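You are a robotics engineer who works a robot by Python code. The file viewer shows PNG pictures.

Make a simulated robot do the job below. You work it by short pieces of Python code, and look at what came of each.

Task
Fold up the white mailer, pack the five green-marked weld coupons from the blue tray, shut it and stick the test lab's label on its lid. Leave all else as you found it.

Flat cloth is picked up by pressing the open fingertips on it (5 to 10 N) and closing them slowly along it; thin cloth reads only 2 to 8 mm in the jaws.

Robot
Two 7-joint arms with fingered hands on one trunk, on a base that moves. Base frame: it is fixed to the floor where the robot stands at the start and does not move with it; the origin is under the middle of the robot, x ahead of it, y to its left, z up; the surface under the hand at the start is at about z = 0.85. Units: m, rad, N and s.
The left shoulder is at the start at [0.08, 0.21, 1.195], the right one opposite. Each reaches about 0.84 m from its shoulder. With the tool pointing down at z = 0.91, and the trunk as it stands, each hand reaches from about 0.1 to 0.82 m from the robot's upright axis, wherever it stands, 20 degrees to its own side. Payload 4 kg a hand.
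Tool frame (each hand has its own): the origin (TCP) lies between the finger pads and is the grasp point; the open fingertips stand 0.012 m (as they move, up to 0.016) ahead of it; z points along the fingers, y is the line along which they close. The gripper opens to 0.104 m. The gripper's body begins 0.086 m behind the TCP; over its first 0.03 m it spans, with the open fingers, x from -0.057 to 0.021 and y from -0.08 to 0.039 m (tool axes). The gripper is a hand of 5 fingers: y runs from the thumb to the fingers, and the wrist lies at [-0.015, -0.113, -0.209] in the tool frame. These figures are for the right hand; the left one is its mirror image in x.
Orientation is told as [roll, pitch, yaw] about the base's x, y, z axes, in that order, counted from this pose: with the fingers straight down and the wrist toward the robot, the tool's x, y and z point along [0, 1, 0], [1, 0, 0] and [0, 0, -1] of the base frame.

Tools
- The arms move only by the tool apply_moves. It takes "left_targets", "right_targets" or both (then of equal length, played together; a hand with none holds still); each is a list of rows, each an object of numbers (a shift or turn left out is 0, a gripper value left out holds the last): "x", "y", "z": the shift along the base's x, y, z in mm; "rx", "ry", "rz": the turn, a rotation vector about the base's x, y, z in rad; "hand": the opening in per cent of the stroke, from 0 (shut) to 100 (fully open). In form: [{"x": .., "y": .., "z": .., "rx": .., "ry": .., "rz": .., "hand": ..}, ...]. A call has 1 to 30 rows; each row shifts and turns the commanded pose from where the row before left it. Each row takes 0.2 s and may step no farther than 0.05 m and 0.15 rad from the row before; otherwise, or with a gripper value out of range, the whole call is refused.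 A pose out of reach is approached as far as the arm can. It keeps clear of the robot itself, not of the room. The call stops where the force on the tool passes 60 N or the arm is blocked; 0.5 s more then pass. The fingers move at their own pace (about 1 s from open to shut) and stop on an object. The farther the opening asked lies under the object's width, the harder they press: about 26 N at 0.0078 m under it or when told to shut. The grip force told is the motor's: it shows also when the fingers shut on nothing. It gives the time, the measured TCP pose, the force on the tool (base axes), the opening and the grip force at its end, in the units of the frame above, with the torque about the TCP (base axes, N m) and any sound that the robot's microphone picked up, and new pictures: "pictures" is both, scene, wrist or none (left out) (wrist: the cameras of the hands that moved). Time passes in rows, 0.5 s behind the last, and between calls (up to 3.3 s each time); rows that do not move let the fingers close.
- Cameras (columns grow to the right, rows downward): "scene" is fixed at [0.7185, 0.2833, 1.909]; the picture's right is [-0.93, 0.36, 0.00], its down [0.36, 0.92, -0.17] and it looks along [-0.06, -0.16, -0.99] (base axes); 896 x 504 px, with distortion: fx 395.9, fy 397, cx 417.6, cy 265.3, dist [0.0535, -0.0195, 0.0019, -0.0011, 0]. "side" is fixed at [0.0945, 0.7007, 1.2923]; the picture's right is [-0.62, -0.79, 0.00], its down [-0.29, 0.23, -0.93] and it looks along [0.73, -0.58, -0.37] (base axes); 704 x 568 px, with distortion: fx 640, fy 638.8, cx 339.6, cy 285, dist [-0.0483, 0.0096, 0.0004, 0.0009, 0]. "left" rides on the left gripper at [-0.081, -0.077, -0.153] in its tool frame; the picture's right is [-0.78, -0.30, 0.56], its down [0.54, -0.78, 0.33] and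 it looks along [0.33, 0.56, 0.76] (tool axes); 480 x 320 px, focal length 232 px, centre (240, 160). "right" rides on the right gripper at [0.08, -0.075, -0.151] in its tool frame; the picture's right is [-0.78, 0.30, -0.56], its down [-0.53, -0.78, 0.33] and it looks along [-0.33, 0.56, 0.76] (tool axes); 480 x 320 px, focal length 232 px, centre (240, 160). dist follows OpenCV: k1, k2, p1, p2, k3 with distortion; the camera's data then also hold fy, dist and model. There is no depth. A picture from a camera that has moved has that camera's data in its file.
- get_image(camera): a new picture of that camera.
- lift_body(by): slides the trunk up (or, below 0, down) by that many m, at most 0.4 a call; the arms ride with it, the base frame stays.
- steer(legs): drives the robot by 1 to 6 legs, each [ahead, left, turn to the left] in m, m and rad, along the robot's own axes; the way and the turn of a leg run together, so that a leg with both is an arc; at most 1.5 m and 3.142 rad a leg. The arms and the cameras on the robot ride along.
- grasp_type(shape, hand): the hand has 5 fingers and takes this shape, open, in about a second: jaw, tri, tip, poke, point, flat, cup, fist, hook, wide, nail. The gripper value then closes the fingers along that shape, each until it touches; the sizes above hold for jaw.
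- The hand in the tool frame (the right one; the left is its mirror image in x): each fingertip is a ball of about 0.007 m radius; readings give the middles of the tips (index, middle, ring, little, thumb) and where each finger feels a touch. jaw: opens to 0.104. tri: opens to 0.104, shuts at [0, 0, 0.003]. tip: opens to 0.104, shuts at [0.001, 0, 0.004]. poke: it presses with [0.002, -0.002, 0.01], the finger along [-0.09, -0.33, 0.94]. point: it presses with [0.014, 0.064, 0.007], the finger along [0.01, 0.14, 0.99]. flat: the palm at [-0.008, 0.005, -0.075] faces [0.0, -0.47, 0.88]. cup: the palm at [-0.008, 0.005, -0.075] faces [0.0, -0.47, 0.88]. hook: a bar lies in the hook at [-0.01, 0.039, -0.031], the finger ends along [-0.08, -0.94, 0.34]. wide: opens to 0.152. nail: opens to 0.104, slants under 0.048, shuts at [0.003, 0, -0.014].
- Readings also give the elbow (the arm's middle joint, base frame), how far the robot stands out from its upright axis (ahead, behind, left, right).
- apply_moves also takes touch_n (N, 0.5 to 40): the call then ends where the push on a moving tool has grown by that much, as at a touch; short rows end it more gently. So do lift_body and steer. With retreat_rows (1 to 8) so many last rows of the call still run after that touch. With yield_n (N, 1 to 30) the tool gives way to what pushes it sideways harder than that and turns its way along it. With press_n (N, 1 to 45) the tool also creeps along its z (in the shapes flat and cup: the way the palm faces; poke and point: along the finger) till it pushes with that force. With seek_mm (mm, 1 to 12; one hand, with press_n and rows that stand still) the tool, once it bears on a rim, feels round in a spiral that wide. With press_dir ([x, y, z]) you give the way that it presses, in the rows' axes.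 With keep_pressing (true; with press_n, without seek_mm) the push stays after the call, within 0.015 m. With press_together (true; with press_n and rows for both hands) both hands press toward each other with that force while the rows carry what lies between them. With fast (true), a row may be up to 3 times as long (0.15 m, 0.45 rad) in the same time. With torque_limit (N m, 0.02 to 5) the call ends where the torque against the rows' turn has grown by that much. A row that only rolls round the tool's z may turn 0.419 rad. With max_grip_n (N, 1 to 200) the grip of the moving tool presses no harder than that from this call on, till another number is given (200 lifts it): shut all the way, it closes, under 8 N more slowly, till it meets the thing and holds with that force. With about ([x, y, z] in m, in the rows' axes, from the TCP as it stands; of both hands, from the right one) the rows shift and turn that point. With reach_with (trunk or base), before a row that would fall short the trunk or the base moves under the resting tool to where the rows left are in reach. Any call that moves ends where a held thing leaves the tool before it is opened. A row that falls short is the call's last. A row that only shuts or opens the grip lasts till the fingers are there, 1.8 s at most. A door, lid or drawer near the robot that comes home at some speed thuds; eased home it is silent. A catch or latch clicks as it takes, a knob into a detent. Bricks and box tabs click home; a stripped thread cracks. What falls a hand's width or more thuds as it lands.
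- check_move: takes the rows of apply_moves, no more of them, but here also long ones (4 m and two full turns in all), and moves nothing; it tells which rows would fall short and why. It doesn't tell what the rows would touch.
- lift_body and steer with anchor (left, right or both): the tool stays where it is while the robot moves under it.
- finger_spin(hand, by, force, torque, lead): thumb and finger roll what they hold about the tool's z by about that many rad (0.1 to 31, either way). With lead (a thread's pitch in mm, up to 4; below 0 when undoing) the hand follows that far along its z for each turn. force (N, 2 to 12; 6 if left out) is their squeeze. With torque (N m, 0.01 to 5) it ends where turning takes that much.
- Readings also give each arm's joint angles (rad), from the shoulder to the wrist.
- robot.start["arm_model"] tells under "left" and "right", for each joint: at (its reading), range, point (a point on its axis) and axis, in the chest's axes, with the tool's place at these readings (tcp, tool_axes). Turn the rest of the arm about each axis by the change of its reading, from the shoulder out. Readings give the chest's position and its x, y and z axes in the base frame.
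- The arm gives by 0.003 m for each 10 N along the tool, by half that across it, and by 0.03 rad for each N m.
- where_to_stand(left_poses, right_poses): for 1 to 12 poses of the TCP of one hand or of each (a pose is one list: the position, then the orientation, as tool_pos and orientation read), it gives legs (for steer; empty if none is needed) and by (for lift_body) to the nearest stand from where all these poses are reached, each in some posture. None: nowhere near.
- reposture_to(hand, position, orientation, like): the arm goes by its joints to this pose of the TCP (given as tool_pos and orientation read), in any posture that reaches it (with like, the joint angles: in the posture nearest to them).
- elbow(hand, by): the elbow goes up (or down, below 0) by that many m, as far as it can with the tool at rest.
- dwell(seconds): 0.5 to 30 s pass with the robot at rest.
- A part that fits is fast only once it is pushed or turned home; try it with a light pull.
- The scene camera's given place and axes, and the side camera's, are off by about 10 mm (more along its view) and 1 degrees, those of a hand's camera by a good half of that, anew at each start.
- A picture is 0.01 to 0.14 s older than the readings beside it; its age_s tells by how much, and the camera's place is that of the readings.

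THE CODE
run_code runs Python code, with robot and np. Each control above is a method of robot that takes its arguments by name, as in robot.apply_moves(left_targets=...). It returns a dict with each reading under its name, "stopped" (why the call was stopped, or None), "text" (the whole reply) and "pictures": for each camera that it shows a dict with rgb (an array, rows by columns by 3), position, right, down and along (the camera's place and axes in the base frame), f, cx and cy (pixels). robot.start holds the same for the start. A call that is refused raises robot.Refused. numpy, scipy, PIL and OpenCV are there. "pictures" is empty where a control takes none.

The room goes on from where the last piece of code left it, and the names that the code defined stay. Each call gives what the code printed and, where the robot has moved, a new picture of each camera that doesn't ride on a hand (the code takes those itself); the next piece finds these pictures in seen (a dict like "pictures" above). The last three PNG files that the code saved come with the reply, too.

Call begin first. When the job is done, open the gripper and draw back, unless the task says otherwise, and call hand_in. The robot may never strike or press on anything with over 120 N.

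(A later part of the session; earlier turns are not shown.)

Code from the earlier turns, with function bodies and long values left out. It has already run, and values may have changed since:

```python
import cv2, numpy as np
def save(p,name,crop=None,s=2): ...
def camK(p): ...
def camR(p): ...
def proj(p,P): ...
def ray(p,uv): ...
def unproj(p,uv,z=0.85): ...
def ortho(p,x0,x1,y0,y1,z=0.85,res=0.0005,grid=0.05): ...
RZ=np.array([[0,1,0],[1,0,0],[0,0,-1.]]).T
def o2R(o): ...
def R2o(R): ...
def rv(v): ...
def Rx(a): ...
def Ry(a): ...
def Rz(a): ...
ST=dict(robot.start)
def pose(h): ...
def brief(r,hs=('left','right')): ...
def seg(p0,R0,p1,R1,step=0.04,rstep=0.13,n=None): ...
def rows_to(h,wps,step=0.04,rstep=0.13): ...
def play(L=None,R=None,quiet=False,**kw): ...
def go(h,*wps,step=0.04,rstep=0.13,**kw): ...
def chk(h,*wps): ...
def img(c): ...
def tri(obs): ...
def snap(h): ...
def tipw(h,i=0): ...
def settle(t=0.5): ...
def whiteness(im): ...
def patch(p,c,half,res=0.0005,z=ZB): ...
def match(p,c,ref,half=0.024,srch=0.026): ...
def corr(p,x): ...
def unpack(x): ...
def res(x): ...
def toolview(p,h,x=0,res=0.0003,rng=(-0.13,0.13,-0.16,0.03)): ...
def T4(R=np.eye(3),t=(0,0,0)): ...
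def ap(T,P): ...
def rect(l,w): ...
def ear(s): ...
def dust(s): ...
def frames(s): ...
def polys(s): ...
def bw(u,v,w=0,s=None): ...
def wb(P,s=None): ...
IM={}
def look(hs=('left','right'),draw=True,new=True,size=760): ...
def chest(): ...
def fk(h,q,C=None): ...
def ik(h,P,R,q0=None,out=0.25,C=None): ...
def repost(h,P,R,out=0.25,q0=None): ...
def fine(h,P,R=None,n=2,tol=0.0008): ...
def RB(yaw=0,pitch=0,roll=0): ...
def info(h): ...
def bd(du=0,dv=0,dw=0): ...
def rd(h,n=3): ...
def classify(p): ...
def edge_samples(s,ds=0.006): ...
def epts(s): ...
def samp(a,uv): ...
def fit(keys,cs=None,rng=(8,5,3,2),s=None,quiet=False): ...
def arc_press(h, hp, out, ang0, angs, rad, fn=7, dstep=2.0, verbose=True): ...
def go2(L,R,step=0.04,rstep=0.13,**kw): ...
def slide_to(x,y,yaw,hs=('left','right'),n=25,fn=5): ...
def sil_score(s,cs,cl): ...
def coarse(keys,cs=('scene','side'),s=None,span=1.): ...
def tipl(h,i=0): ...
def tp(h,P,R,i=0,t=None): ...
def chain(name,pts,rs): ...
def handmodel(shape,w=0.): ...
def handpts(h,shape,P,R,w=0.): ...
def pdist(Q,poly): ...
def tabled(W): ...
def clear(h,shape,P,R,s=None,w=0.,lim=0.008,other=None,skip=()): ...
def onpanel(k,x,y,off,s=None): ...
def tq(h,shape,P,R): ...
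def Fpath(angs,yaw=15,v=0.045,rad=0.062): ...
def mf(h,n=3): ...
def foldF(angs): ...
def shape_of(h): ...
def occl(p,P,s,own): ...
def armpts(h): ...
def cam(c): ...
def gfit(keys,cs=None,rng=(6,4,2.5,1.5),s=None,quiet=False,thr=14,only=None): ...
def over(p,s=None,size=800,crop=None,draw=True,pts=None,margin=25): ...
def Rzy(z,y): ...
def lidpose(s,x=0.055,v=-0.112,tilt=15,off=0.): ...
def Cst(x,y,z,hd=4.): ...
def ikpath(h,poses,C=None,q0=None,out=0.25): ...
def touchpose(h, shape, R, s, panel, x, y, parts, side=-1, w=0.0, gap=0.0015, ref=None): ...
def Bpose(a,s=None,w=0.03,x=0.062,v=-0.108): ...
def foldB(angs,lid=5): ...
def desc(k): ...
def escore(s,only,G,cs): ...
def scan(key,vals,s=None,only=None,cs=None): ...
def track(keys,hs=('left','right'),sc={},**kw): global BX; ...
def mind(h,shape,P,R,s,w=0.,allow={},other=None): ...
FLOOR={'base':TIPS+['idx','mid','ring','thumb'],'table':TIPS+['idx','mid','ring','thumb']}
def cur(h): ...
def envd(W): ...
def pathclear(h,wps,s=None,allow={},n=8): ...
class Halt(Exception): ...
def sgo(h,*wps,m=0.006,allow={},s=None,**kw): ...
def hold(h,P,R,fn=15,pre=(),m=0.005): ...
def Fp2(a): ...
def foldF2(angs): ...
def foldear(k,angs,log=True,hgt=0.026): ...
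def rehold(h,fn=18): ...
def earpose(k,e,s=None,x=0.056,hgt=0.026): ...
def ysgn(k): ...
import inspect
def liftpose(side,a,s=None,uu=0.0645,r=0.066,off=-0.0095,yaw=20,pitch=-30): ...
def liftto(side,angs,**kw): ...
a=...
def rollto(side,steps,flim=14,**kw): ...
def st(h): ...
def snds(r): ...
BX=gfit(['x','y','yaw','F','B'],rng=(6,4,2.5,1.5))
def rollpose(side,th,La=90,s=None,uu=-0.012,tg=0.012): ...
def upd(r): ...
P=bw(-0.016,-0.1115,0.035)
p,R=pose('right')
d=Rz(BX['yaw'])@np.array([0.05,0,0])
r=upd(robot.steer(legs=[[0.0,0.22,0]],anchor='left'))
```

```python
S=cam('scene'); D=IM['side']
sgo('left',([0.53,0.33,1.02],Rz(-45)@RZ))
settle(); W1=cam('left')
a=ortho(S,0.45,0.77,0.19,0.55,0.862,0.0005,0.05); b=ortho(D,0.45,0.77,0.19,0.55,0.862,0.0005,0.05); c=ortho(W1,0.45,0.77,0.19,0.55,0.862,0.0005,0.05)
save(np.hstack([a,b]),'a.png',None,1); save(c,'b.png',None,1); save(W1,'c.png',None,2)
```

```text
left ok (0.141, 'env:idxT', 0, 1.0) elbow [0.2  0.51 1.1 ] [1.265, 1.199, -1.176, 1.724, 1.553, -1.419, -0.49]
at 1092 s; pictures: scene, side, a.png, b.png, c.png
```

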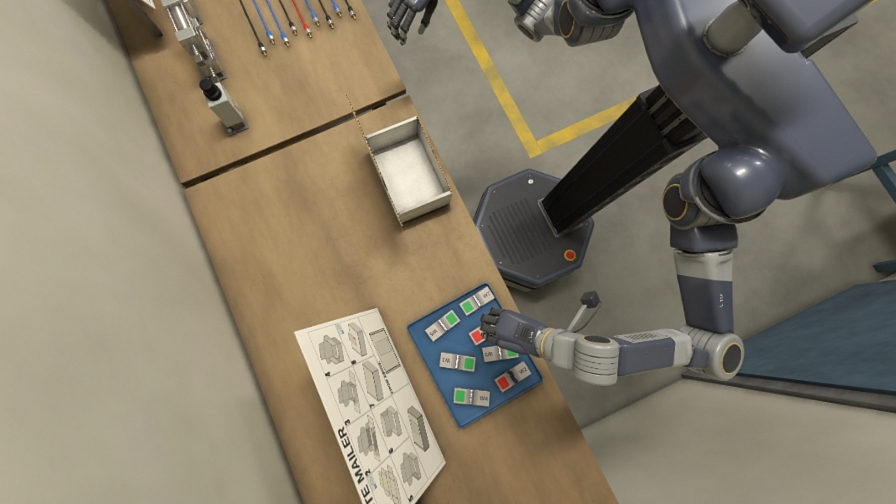

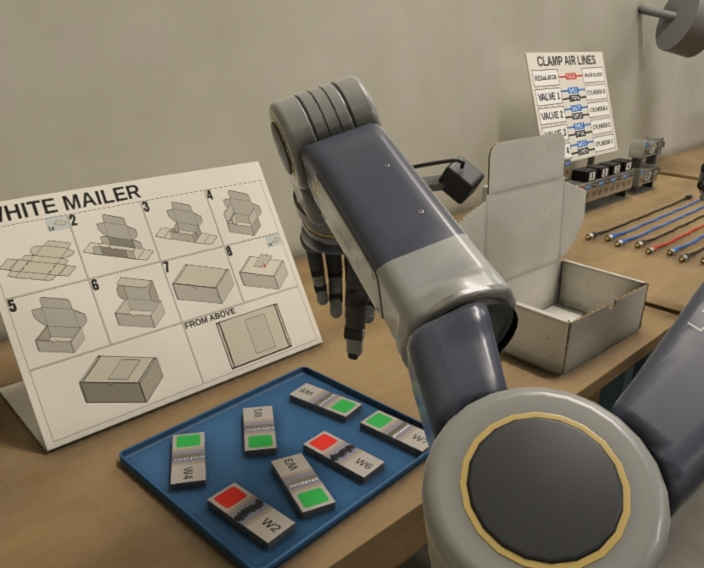

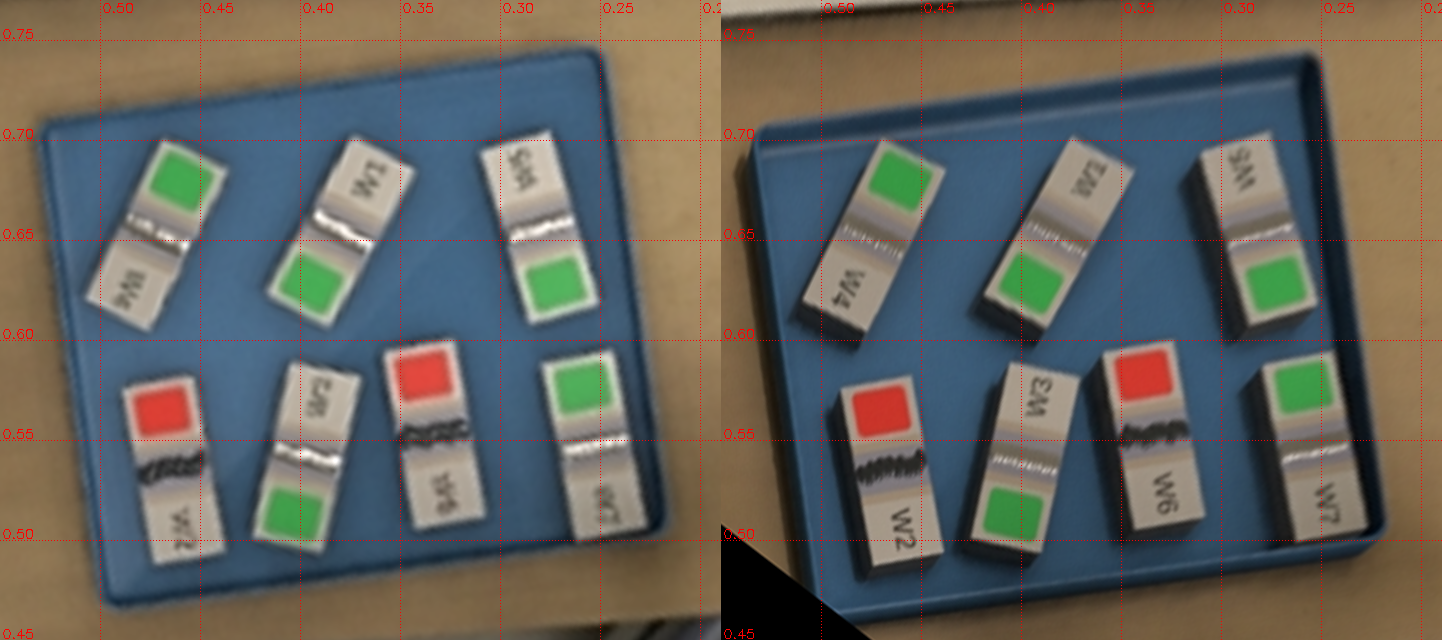

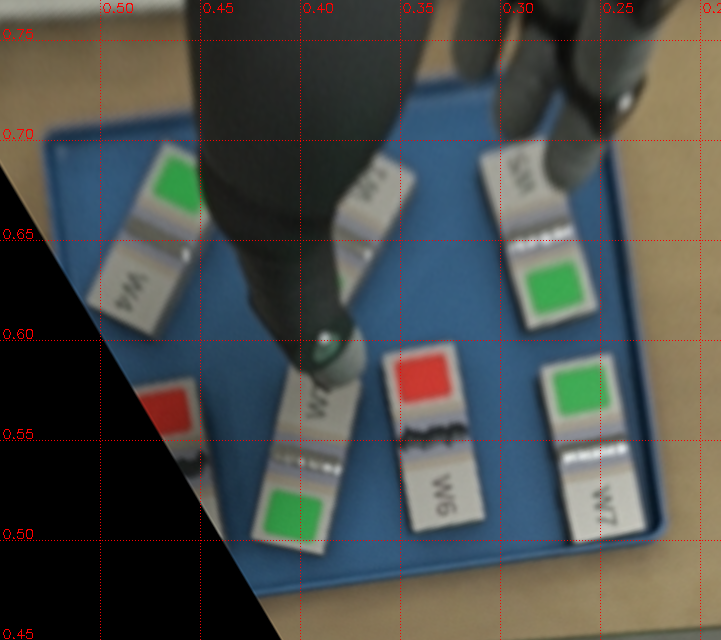

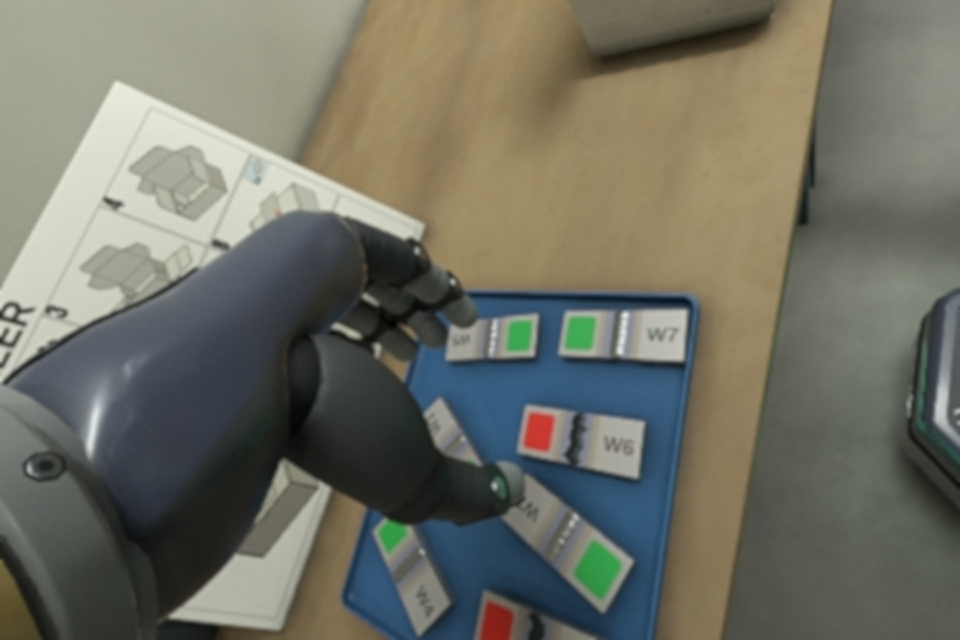

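```python
CP={'W5':(0.6553,0.2805,16.1),'W1':(0.653,0.3798,-28.9),'W4':(0.6515,0.4715,-25.8),'W3':(0.5414,0.3968,-12.3),'W7':(0.5466,0.2532,11.0)}
def cpose(k,z): x,y,hd=CP[k]; return np.array([x,y,z]),Rz(hd-90)@RZ
r=upd(robot.grasp_type(shape='tri',hand='left'))
upd(robot.apply_moves(left_targets=[{'hand':0.048/0.104*100}])); settle(); print(ST['left_fingertips'],ST['left_width'])
for k in CP:
    print(k,chk('left',cpose(k,0.98),cpose(k,0.866))[:200].split('\n')[0])
for v in (-0.066,0,0.066):
    print(v,chk('left',(bw(-0.01,v,0.14),RB(-90,0)),(bw(-0.01,v,0.014),RB(-90,0)))[:200].split('\n')[0], clear('left','jaw',bw(-0.01,v,0.014),RB(-90,0),w=0.048,lim=0.012))
sgo('left',cpose('W5',0.95),cpose('W5',0.895)); fine('left',*cpose('W5',0.895))
W1=cam('left'); save(W1,'c.png',None,2); save(ortho(W1,0.57,0.74,0.2,0.37,0.862,0.00025,0.025),'b.png',None,1)
print([np.round(tipw('left',i),4) for i in range(5)])
```

```text
[[-0.0086, 0.0304, 0.0038], [0.009, 0.031, 0.0044], [0.0254, -0.0069, -0.055], [0.0364, -0.0077, -0.0615], [0.0006, -0.0312, 0.0031]] 0.0474
W5 every row is in reach
W1 left hand would fall short: row 1, 2 (row 1: joint 4, 6 at its end (1 is at the shoulder); short by 0.008 m and 0.07 rad; no clear posture reaches the last pose from here; it does with the base 0.1 m 
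W4 left hand would fall short: row 1, 2 (row 1: joint 4 at its end (1 is at the shoulder); short by 0.038 m and 0.244 rad; no clear posture reaches the last pose from here; it does with the base 0.071 m 
W3 every row is in reach
W7 every row is in reach
-0.066 every row is in reach base:idxT+0,midT+0,thumbT+2 eFR:mid-1,idx-1,idxT+6 eBR:ring-3,mid-0,ringT+5 R:mid-4,ring-3,idx-2 sR:mid-3,idx-2,ring-0 iR:idx-9,mid-9,ring-9 table:idxT+3,midT+3,thumbT+5
0 every row is in reach base:idxT+0,midT+0,thumbT+2 table:idxT+3,midT+3,thumbT+5
0.066 every row is in reach base:idxT+0,midT+0,thumbT+2 eFL:thumb-0,thumbT+6 eBL:thumb+11 L:thumb+1,thumbT+8 sL:thumb-3 iL:thumb-6,thumbT+0 table:idxT+3,midT+3,thumbT+5
left ok (0.016, 'env:idxT', 1, 1.0) elbow [0.34 0.44 1.09] [0.682, 1.15, -1.206, 0.899, 1.634, -1.356, -1.283]
[array([0.6546, 0.249 , 0.8913]), array([0.6717, 0.2533, 0.8907]), array([0.6769, 0.2941, 0.9503]), array([0.6873, 0.2978, 0.9568]), array([0.6465, 0.3108, 0.8922])]
at 1100 s; pictures: scene, side, c.png, b.png
```

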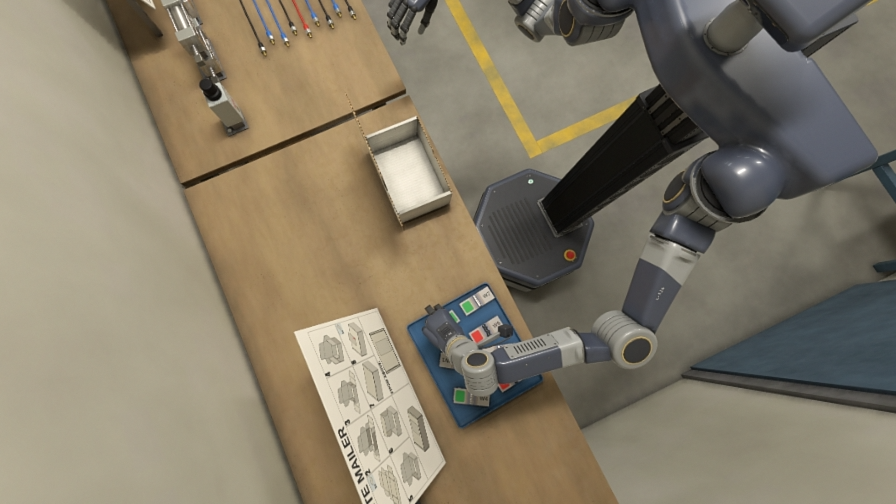

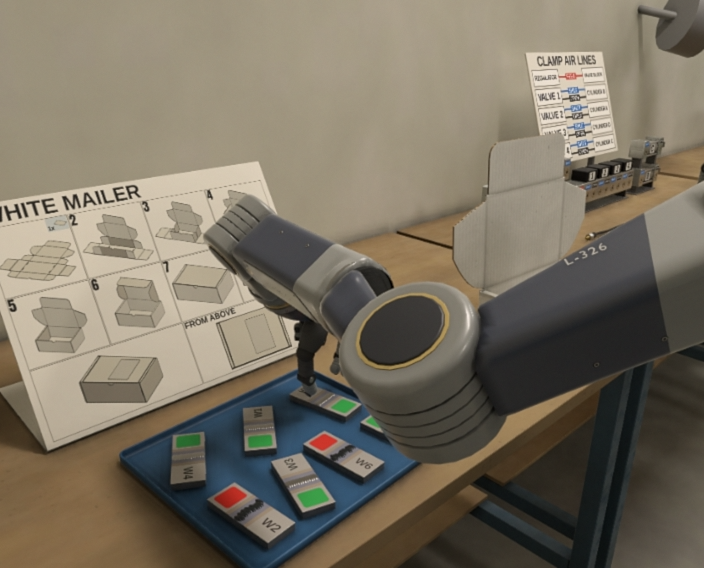

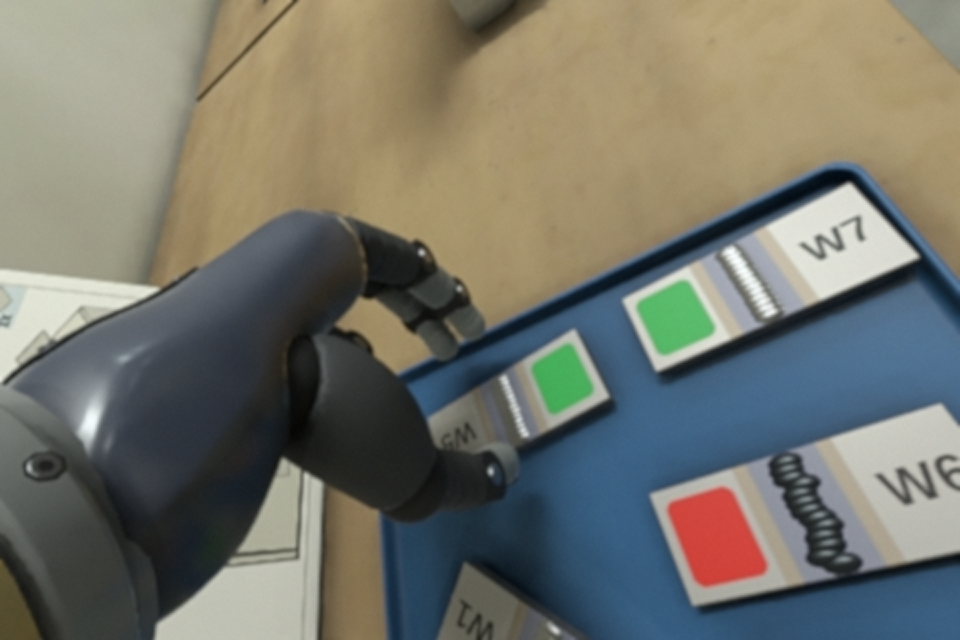

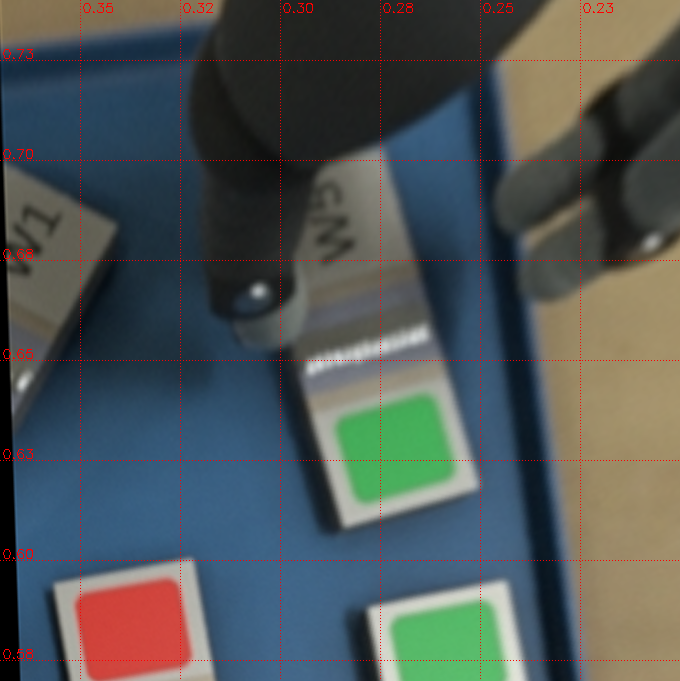

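```python
def down(h,mm,tn=3,stepmm=1.5):
    n=int(np.ceil(mm/stepmm)); r=None
    while n>0:
        r=upd(robot.apply_moves(**{h+'_targets':[{'z':-stepmm}]*min(n,30)},touch_n=tn)); n-=30
        if r['stopped']: break
    return r
def rd(h):
    r2=settle(); t=r2.get(h+'_touch')
    print('  p',np.round(pose(h)[0],4),'F',r2[h+'_mean force'],'T',r2[h+'_wrist_torque'],'w %.4f g %.1f'%(ST[h+'_width'],ST[h+'_grasp_force']),t,'tips z',[round(float(tipw(h,i)[2]),4) for i in (0,1,4)])
    return r2
P,R=cpose('W5',0.88); P=P+[0,0.0012,0]
go('left',(P,R),quiet=True); fine('left',P,R); rd('left')
r=down('left',22); print(r['stopped']); rd('left')
```

```text
p [0.6553 0.2809 0.88  ] F [-0.14, -0.22, -0.07] T [-0.05, 0.02, 0.0] w 0.0473 g 0.1 None tips z [0.8761, 0.8755, 0.877]
stopped in row 13 (left hand): the force on the tool changed by as much as was asked; the commanded pose now lies on the row's line, as far along as the tool got
  p [0.6553 0.2826 0.8657] F [-0.05, 0.1, -0.09] T [0.02, 0.0, 0.01] w 0.0480 g 0.2 None tips z [0.8618, 0.8616, 0.8631]
at 1106 s; pictures: scene, side
```

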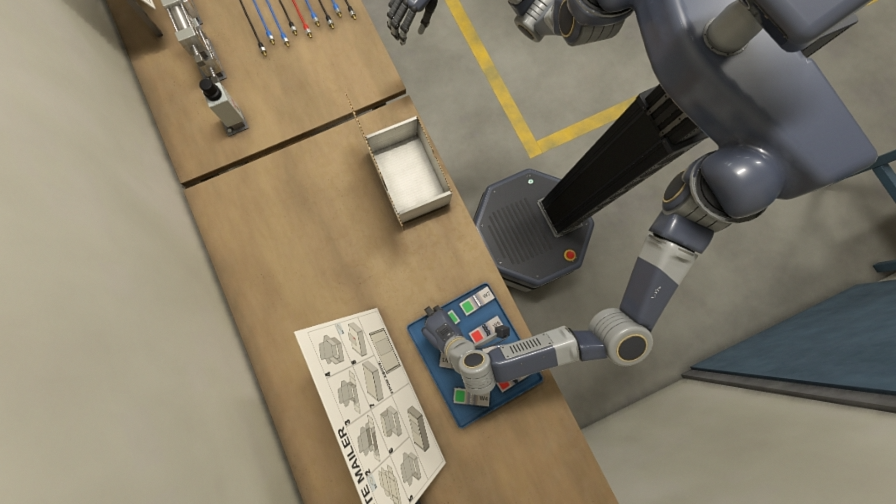

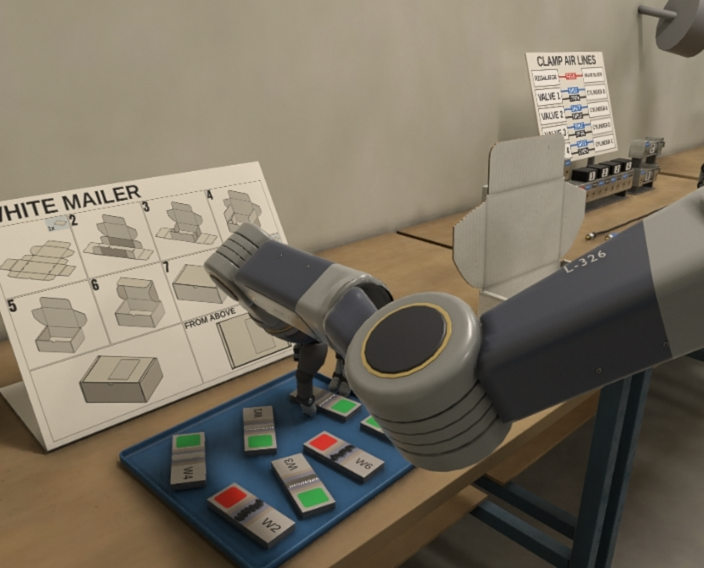

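```python
r=upd(robot.apply_moves(left_targets=[{'z':0.}]*5,press_n=4,press_dir=[0,0,-1])); rd('left')
r=upd(robot.apply_moves(left_targets=[{'hand':0.}]+[{'z':0.}]*3,max_grip_n=200)); print(r['stopped']); rd('left')
r=upd(robot.apply_moves(left_targets=[{'z':3.}]*5)); print(r['stopped']); rd('left'); print(ST['left_fingertips'])
W1=cam('left'); save(W1,'c.png',(140,100,380,290),4); save(cam('side'),'b.png',(230,320,430,470),5)
```

```text
p [0.6559 0.282  0.8666] F [-0.33, 0.24, 5.34] T [-0.16, -0.01, 0.01] w 0.0481 g 0.0 [[-0.0133, 0.0317, 0.0116], [0.0129, 0.0301, 0.0121], None, None, None] tips z [0.8622, 0.8627, 0.8638]
None
  p [0.6565 0.2816 0.8671] F [0.71, -1.05, 4.91] T [-0.02, 0.03, 0.03] w 0.0275 g 25.5 [[-0.0091, 0.0178, 0.0064], [0.0084, 0.0175, 0.0029], None, None, [0.0008, -0.0194, 0.0033]] tips z [0.8638, 0.8637, 0.8642]
None
  p [0.6559 0.2834 0.8776] F [-0.22, 0.14, -2.36] T [0.0, 0.0, 0.0] w 0.0218 g 26.1 [[-0.0079, 0.0121, 0.0045], [0.0082, 0.013, 0.003], None, None, [0.0053, -0.022, 0.0104]] tips z [0.875, 0.8758, 0.8759]
[[-0.0085, 0.0158, 0.0026], [0.008, 0.0167, 0.0018], [0.0247, -0.0047, -0.0661], [0.0376, -0.0046, -0.071], [0.001, -0.0187, 0.0017]]
at 1112 s; pictures: scene, side, c.png, b.png
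```

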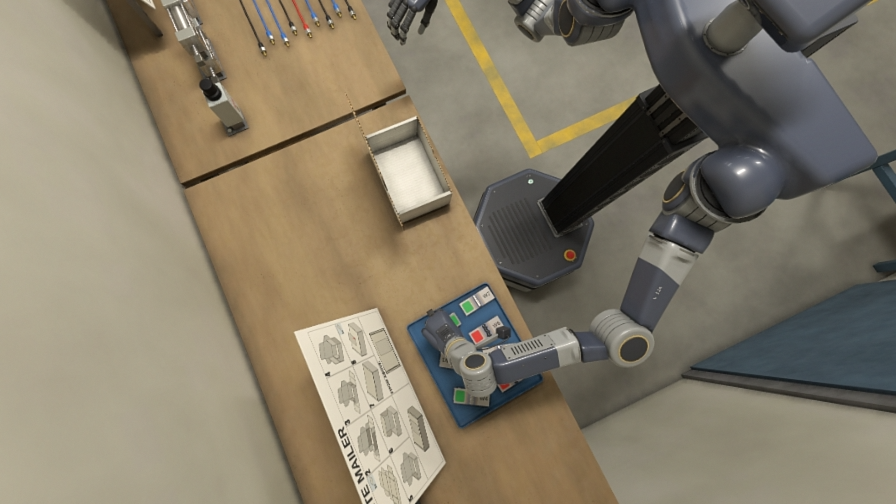

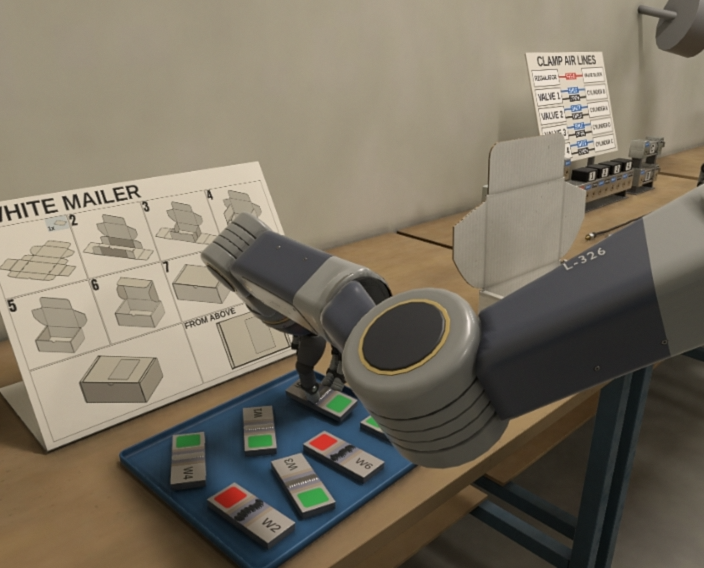

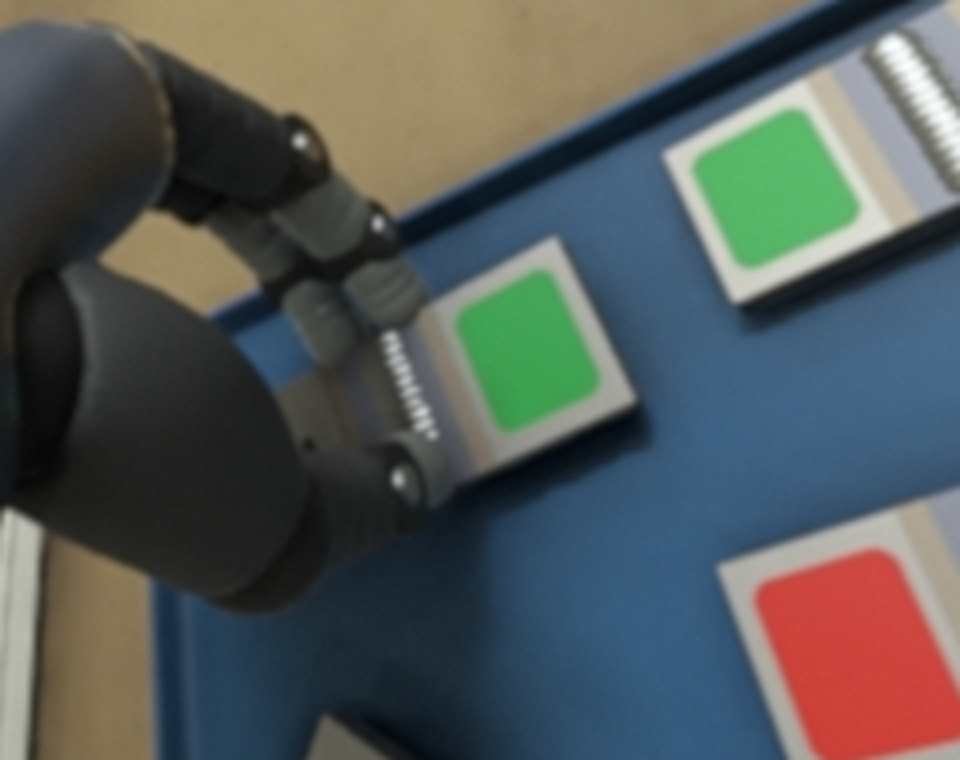

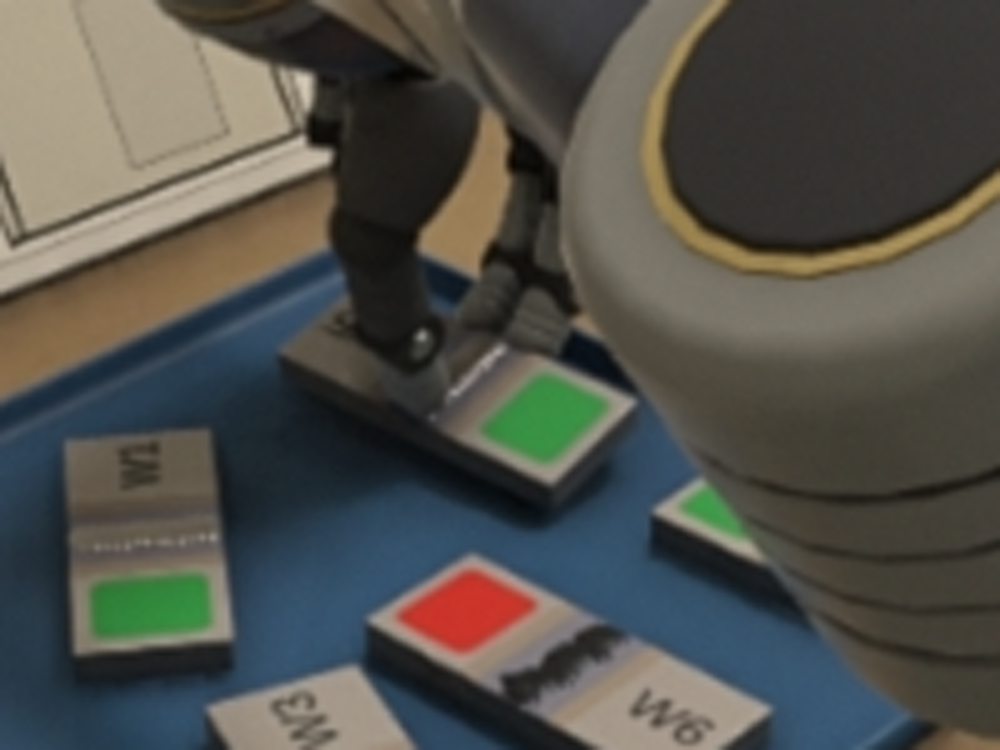

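```python
r=upd(robot.apply_moves(left_targets=[{'z':-1.0}]*2+[{'y':2.5,'x':-0.7}]*6)); print(r['stopped']); rd('left')
r=down('left',12,tn=3,stepmm=1.0); print(r['stopped']); rd('left')
r=upd(robot.apply_moves(left_targets=[{'hand':0.05/0.104*100}]+[{'z':0.}]*2)); rd('left')
p,R=pose('left'); go('left',(p+[0,0,0.04],None),quiet=True)
r=upd(robot.grasp_type(shape='nail',hand='left'))
upd(robot.apply_moves(left_targets=[{'hand':0.046/0.104*100}])); settle(); print(ST['left_fingertips'],ST['left_width'])
W1=cam('left'); save(W1,'c.png',None,2); save(ortho(W1,0.57,0.74,0.2,0.37,0.863,0.00025,0.025),'b.png',None,1)
print([np.round(tipw('left',i),4) for i in range(5)],pose('left')[0])
```

```text
None
  p [0.6505 0.2978 0.8766] F [0.22, -0.15, -2.41] T [0.01, 0.0, -0.03] w 0.0218 g 25.5 [[-0.0078, 0.0124, 0.0048], [0.0079, 0.0133, 0.0029], None, None, [0.0053, -0.0217, 0.0102]] tips z [0.8739, 0.8738, 0.8744]
stopped in row 7 (left hand): the force on the tool changed by as much as was asked; the commanded pose now lies on the row's line, as far along as the tool got
  p [0.6509 0.2977 0.8711] F [-0.43, 0.0, -0.34] T [-0.01, 0.06, -0.02] w 0.0213 g 26.0 [[-0.0091, 0.013, 0.0036], [0.0081, 0.0134, 0.0031], None, None, [0.0047, -0.0211, 0.0099]] tips z [0.8678, 0.8683, 0.869]
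  p [0.6507 0.2959 0.8727] F [0.38, 0.2, -0.41] T [-0.02, -0.04, -0.02] w 0.0499 g 0.1 None tips z [0.8687, 0.8685, 0.8697]
[[-0.0003, 0.0293, -0.0138], [0.0096, -0.0036, -0.0465], [0.0251, -0.007, -0.0562], [0.0359, -0.0083, -0.0621], [-0.001, -0.0289, -0.0151]] 0.0458
[array([0.6578, 0.2693, 0.9271]), array([0.6581, 0.3036, 0.9598]), array([0.6721, 0.3112, 0.9695]), array([0.6821, 0.3155, 0.9754]), array([0.6409, 0.325 , 0.9284])] [0.6499 0.2975 0.9133]
at 1123 s; pictures: scene, side, c.png, b.png
```

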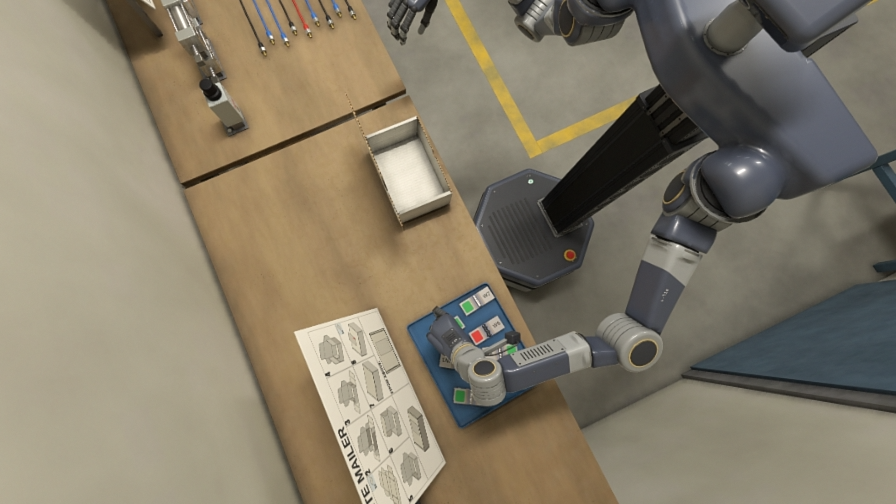

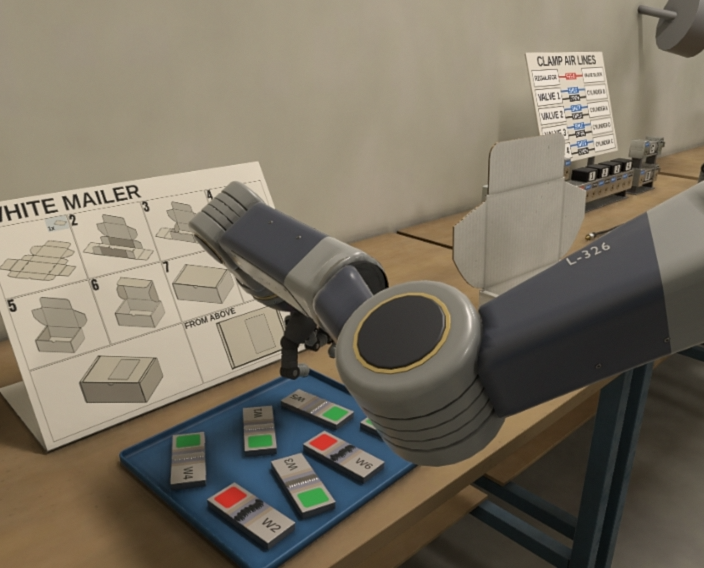

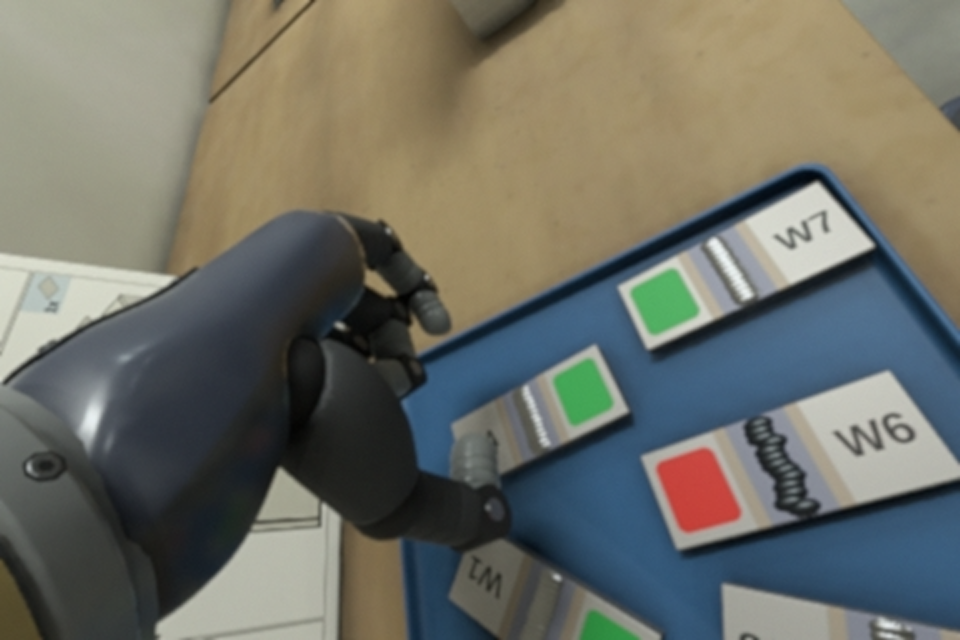

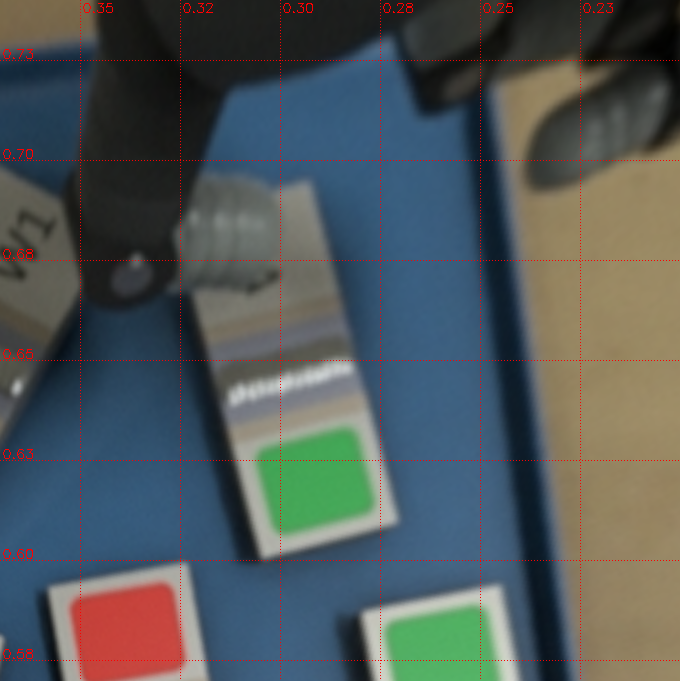

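```python
CP['W5']=(0.6485,0.2985,14.4)
def npose(k,zt,pitch=1.2):
    x,y,hd=CP[k]; R=Rz(hd-90)@Ry(-pitch)@RZ
    return np.array([x,y,zt])-R@np.array([-0.0007,0,-0.0145]),R
P,R=npose('W5',0.874); go('left',(P,R),quiet=True); fine('left',P,R); rd('left')
r=down('left',20,stepmm=1.2); print(r['stopped'] is not None); rd('left')
r=upd(robot.apply_moves(left_targets=[{'z':0.}]*3,press_n=3,press_dir=[0,0,-1])); rd('left')
r=upd(robot.apply_moves(left_targets=[{'hand':0.}]+[{'z':0.}]*3,max_grip_n=12,press_n=3,press_dir=[0,0,-1])); print(r['stopped']); rd('left')
r=upd(robot.apply_moves(left_targets=[{'z':4.}]*4)); print(r['stopped']); rd('left'); print(ST['left_fingertips'])
W1=cam('left'); save(W1,'c.png',(140,100,380,290),4); save(cam('side'),'b.png',(230,320,430,470),5)
```

```text
p [0.649  0.2992 0.8599] F [-0.21, 0.0, 0.02] T [0.02, 0.0, -0.03] w 0.0458 g 0.0 None tips z [0.8743, 0.9063, 0.8744]
True
  p [0.6504 0.3001 0.8476] F [0.01, -0.07, 0.38] T [0.05, 0.01, 0.01] w 0.0455 g 0.0 None tips z [0.8621, 0.894, 0.862]
  p [0.6506 0.2998 0.8476] F [-0.08, 0.14, 3.59] T [0.1, -0.01, 0.01] w 0.0446 g 0.0 [None, None, None, None, [0.0017, -0.0256, -0.0058]] tips z [0.862, 0.894, 0.8619]
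None
  p [0.6503 0.3002 0.8476] F [0.7, 0.79, 3.39] T [0.08, 0.04, 0.02] w 0.0311 g 11.9 [[-0.0011, 0.017, -0.012], None, None, None, [0.0001, -0.019, -0.0101]] tips z [0.8626, 0.9042, 0.8618]
None
  p [0.6497 0.2999 0.862 ] F [0.32, -0.1, -2.25] T [0.0, 0.02, -0.02] w 0.0300 g 11.6 [[-0.0012, 0.0165, -0.0113], None, None, None, [-0.0003, -0.0191, -0.011]] tips z [0.8771, 0.9214, 0.8752]
[[-0.0032, 0.0222, -0.0146], [0.0093, -0.0036, -0.0595], [0.0247, -0.0053, -0.0645], [0.0365, -0.006, -0.0696], [-0.0022, -0.0235, -0.0137]]
at 1135 s; pictures: scene, side, c.png, b.png
```

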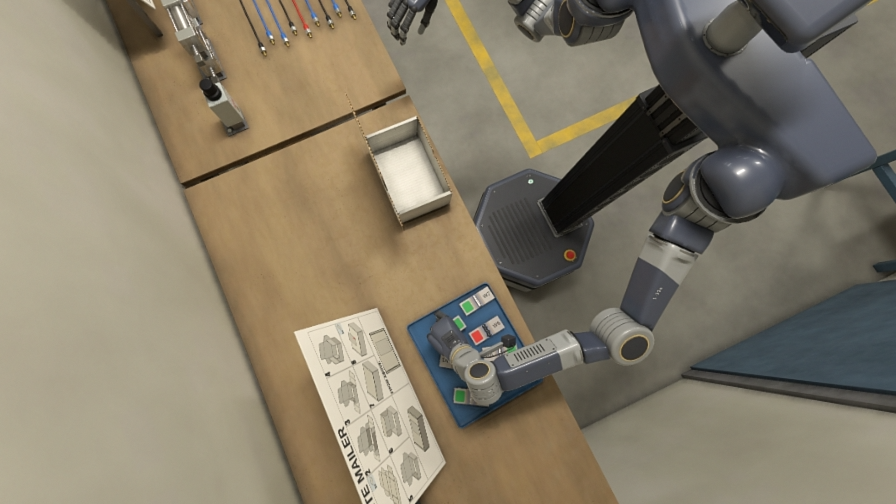

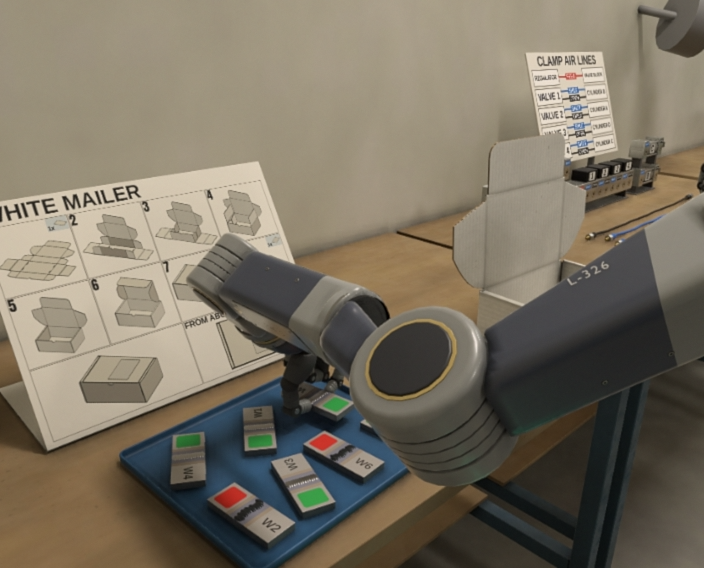

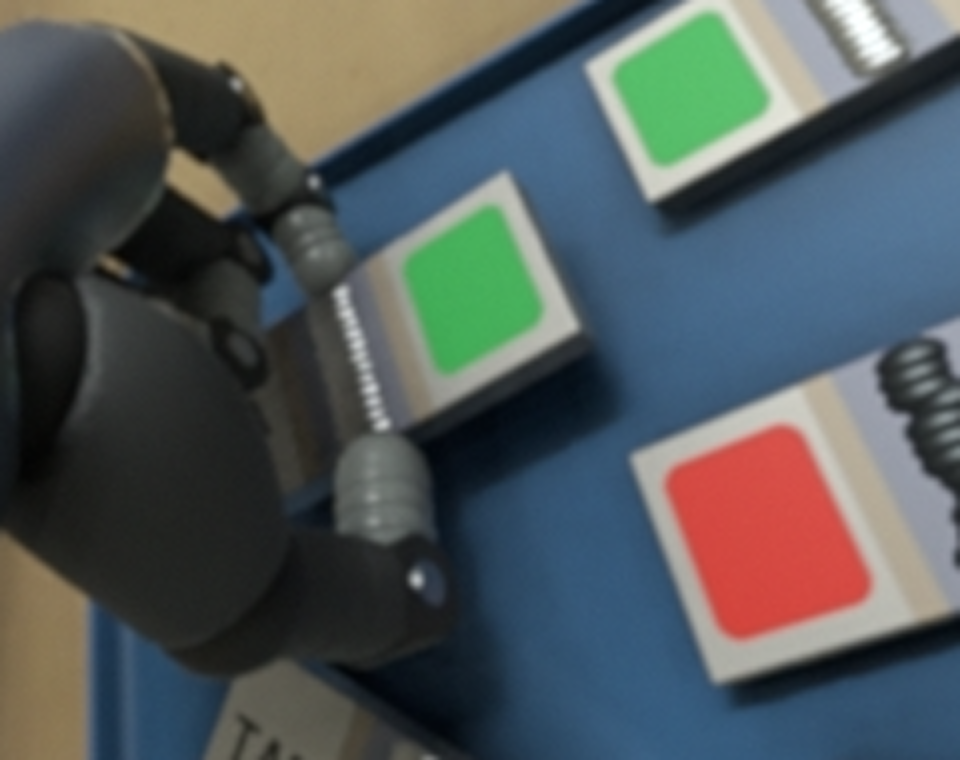

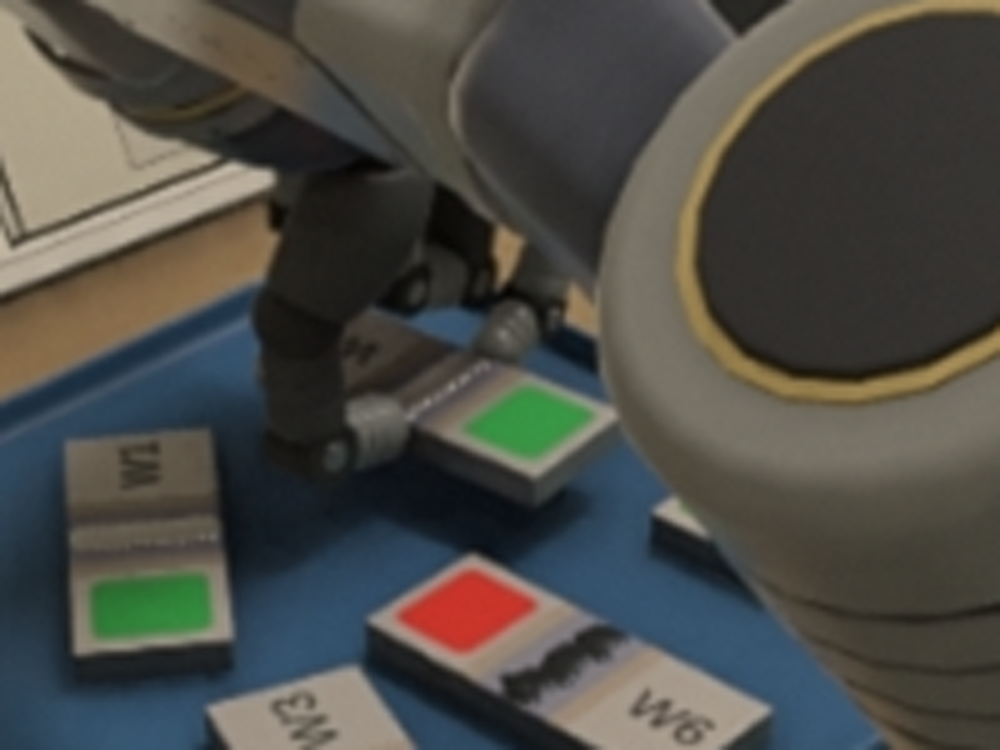

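```python
settle(2.0); rd('left')
def bpose(u,v,wt,pitch=1.2):
    R=RB(-90,-pitch); return bw(u,v,wt)-R@np.array([-0.0025,0,-0.0145]),R
print(clear('left','nail',*bpose(-0.004,-0.036,0.0105),w=0.048,lim=0.012))
p,R=pose('left')
sgo('left',(p+[0,0,0.05],None),step=0.008,m=0.0); rd('left')
sgo('left',bpose(-0.01,0.25,0.125),bpose(-0.004,-0.036,0.12),step=0.018,rstep=0.05); rd('left')
look(hs=('left',),draw=False)
```

```text
p [0.6496 0.2998 0.8618] F [-0.31, -0.01, -2.11] T [-0.01, -0.01, 0.03] w 0.0300 g 12.1 [[-0.0018, 0.0166, -0.0117], None, None, None, [0.0001, -0.0182, -0.0109]] tips z [0.8769, 0.9212, 0.875]
base:thumbT+1,idxT+1,thumb+5 iR:idx+8 table:thumbT+3,idxT+4,thumb+8
left ok (0.0075, 'env:thumbT', 0, 0.12) elbow [0.33 0.44 1.09] [0.723, 1.155, -1.136, 0.913, 1.625, -1.443, -1.318]
  p [0.6488 0.2996 0.9116] F [0.0, 0.19, -2.04] T [0.0, 0.05, -0.01] w 0.0300 g 12.1 [[-0.0004, 0.0167, -0.0109], None, None, None, [0.0007, -0.0191, -0.0108]] tips z [0.9267, 0.971, 0.9248]
left ok (0.0272, 'T:wrist', 1, 1.0) elbow [0.44 0.2  1.13] [-0.271, 1.306, -1.203, 0.794, 1.527, -1.096, -0.688]
  p [ 0.5904 -0.176   0.9551] F [0.29, -0.17, -2.48] T [-0.01, 0.01, 0.01] w 0.0300 g 11.7 [[-0.0014, 0.0181, -0.0114], None, None, None, [0.0009, -0.0179, -0.011]] tips z [0.9686, 1.0134, 0.9692]
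at 1147 s; pictures: scene, side, a.png, b.png
```

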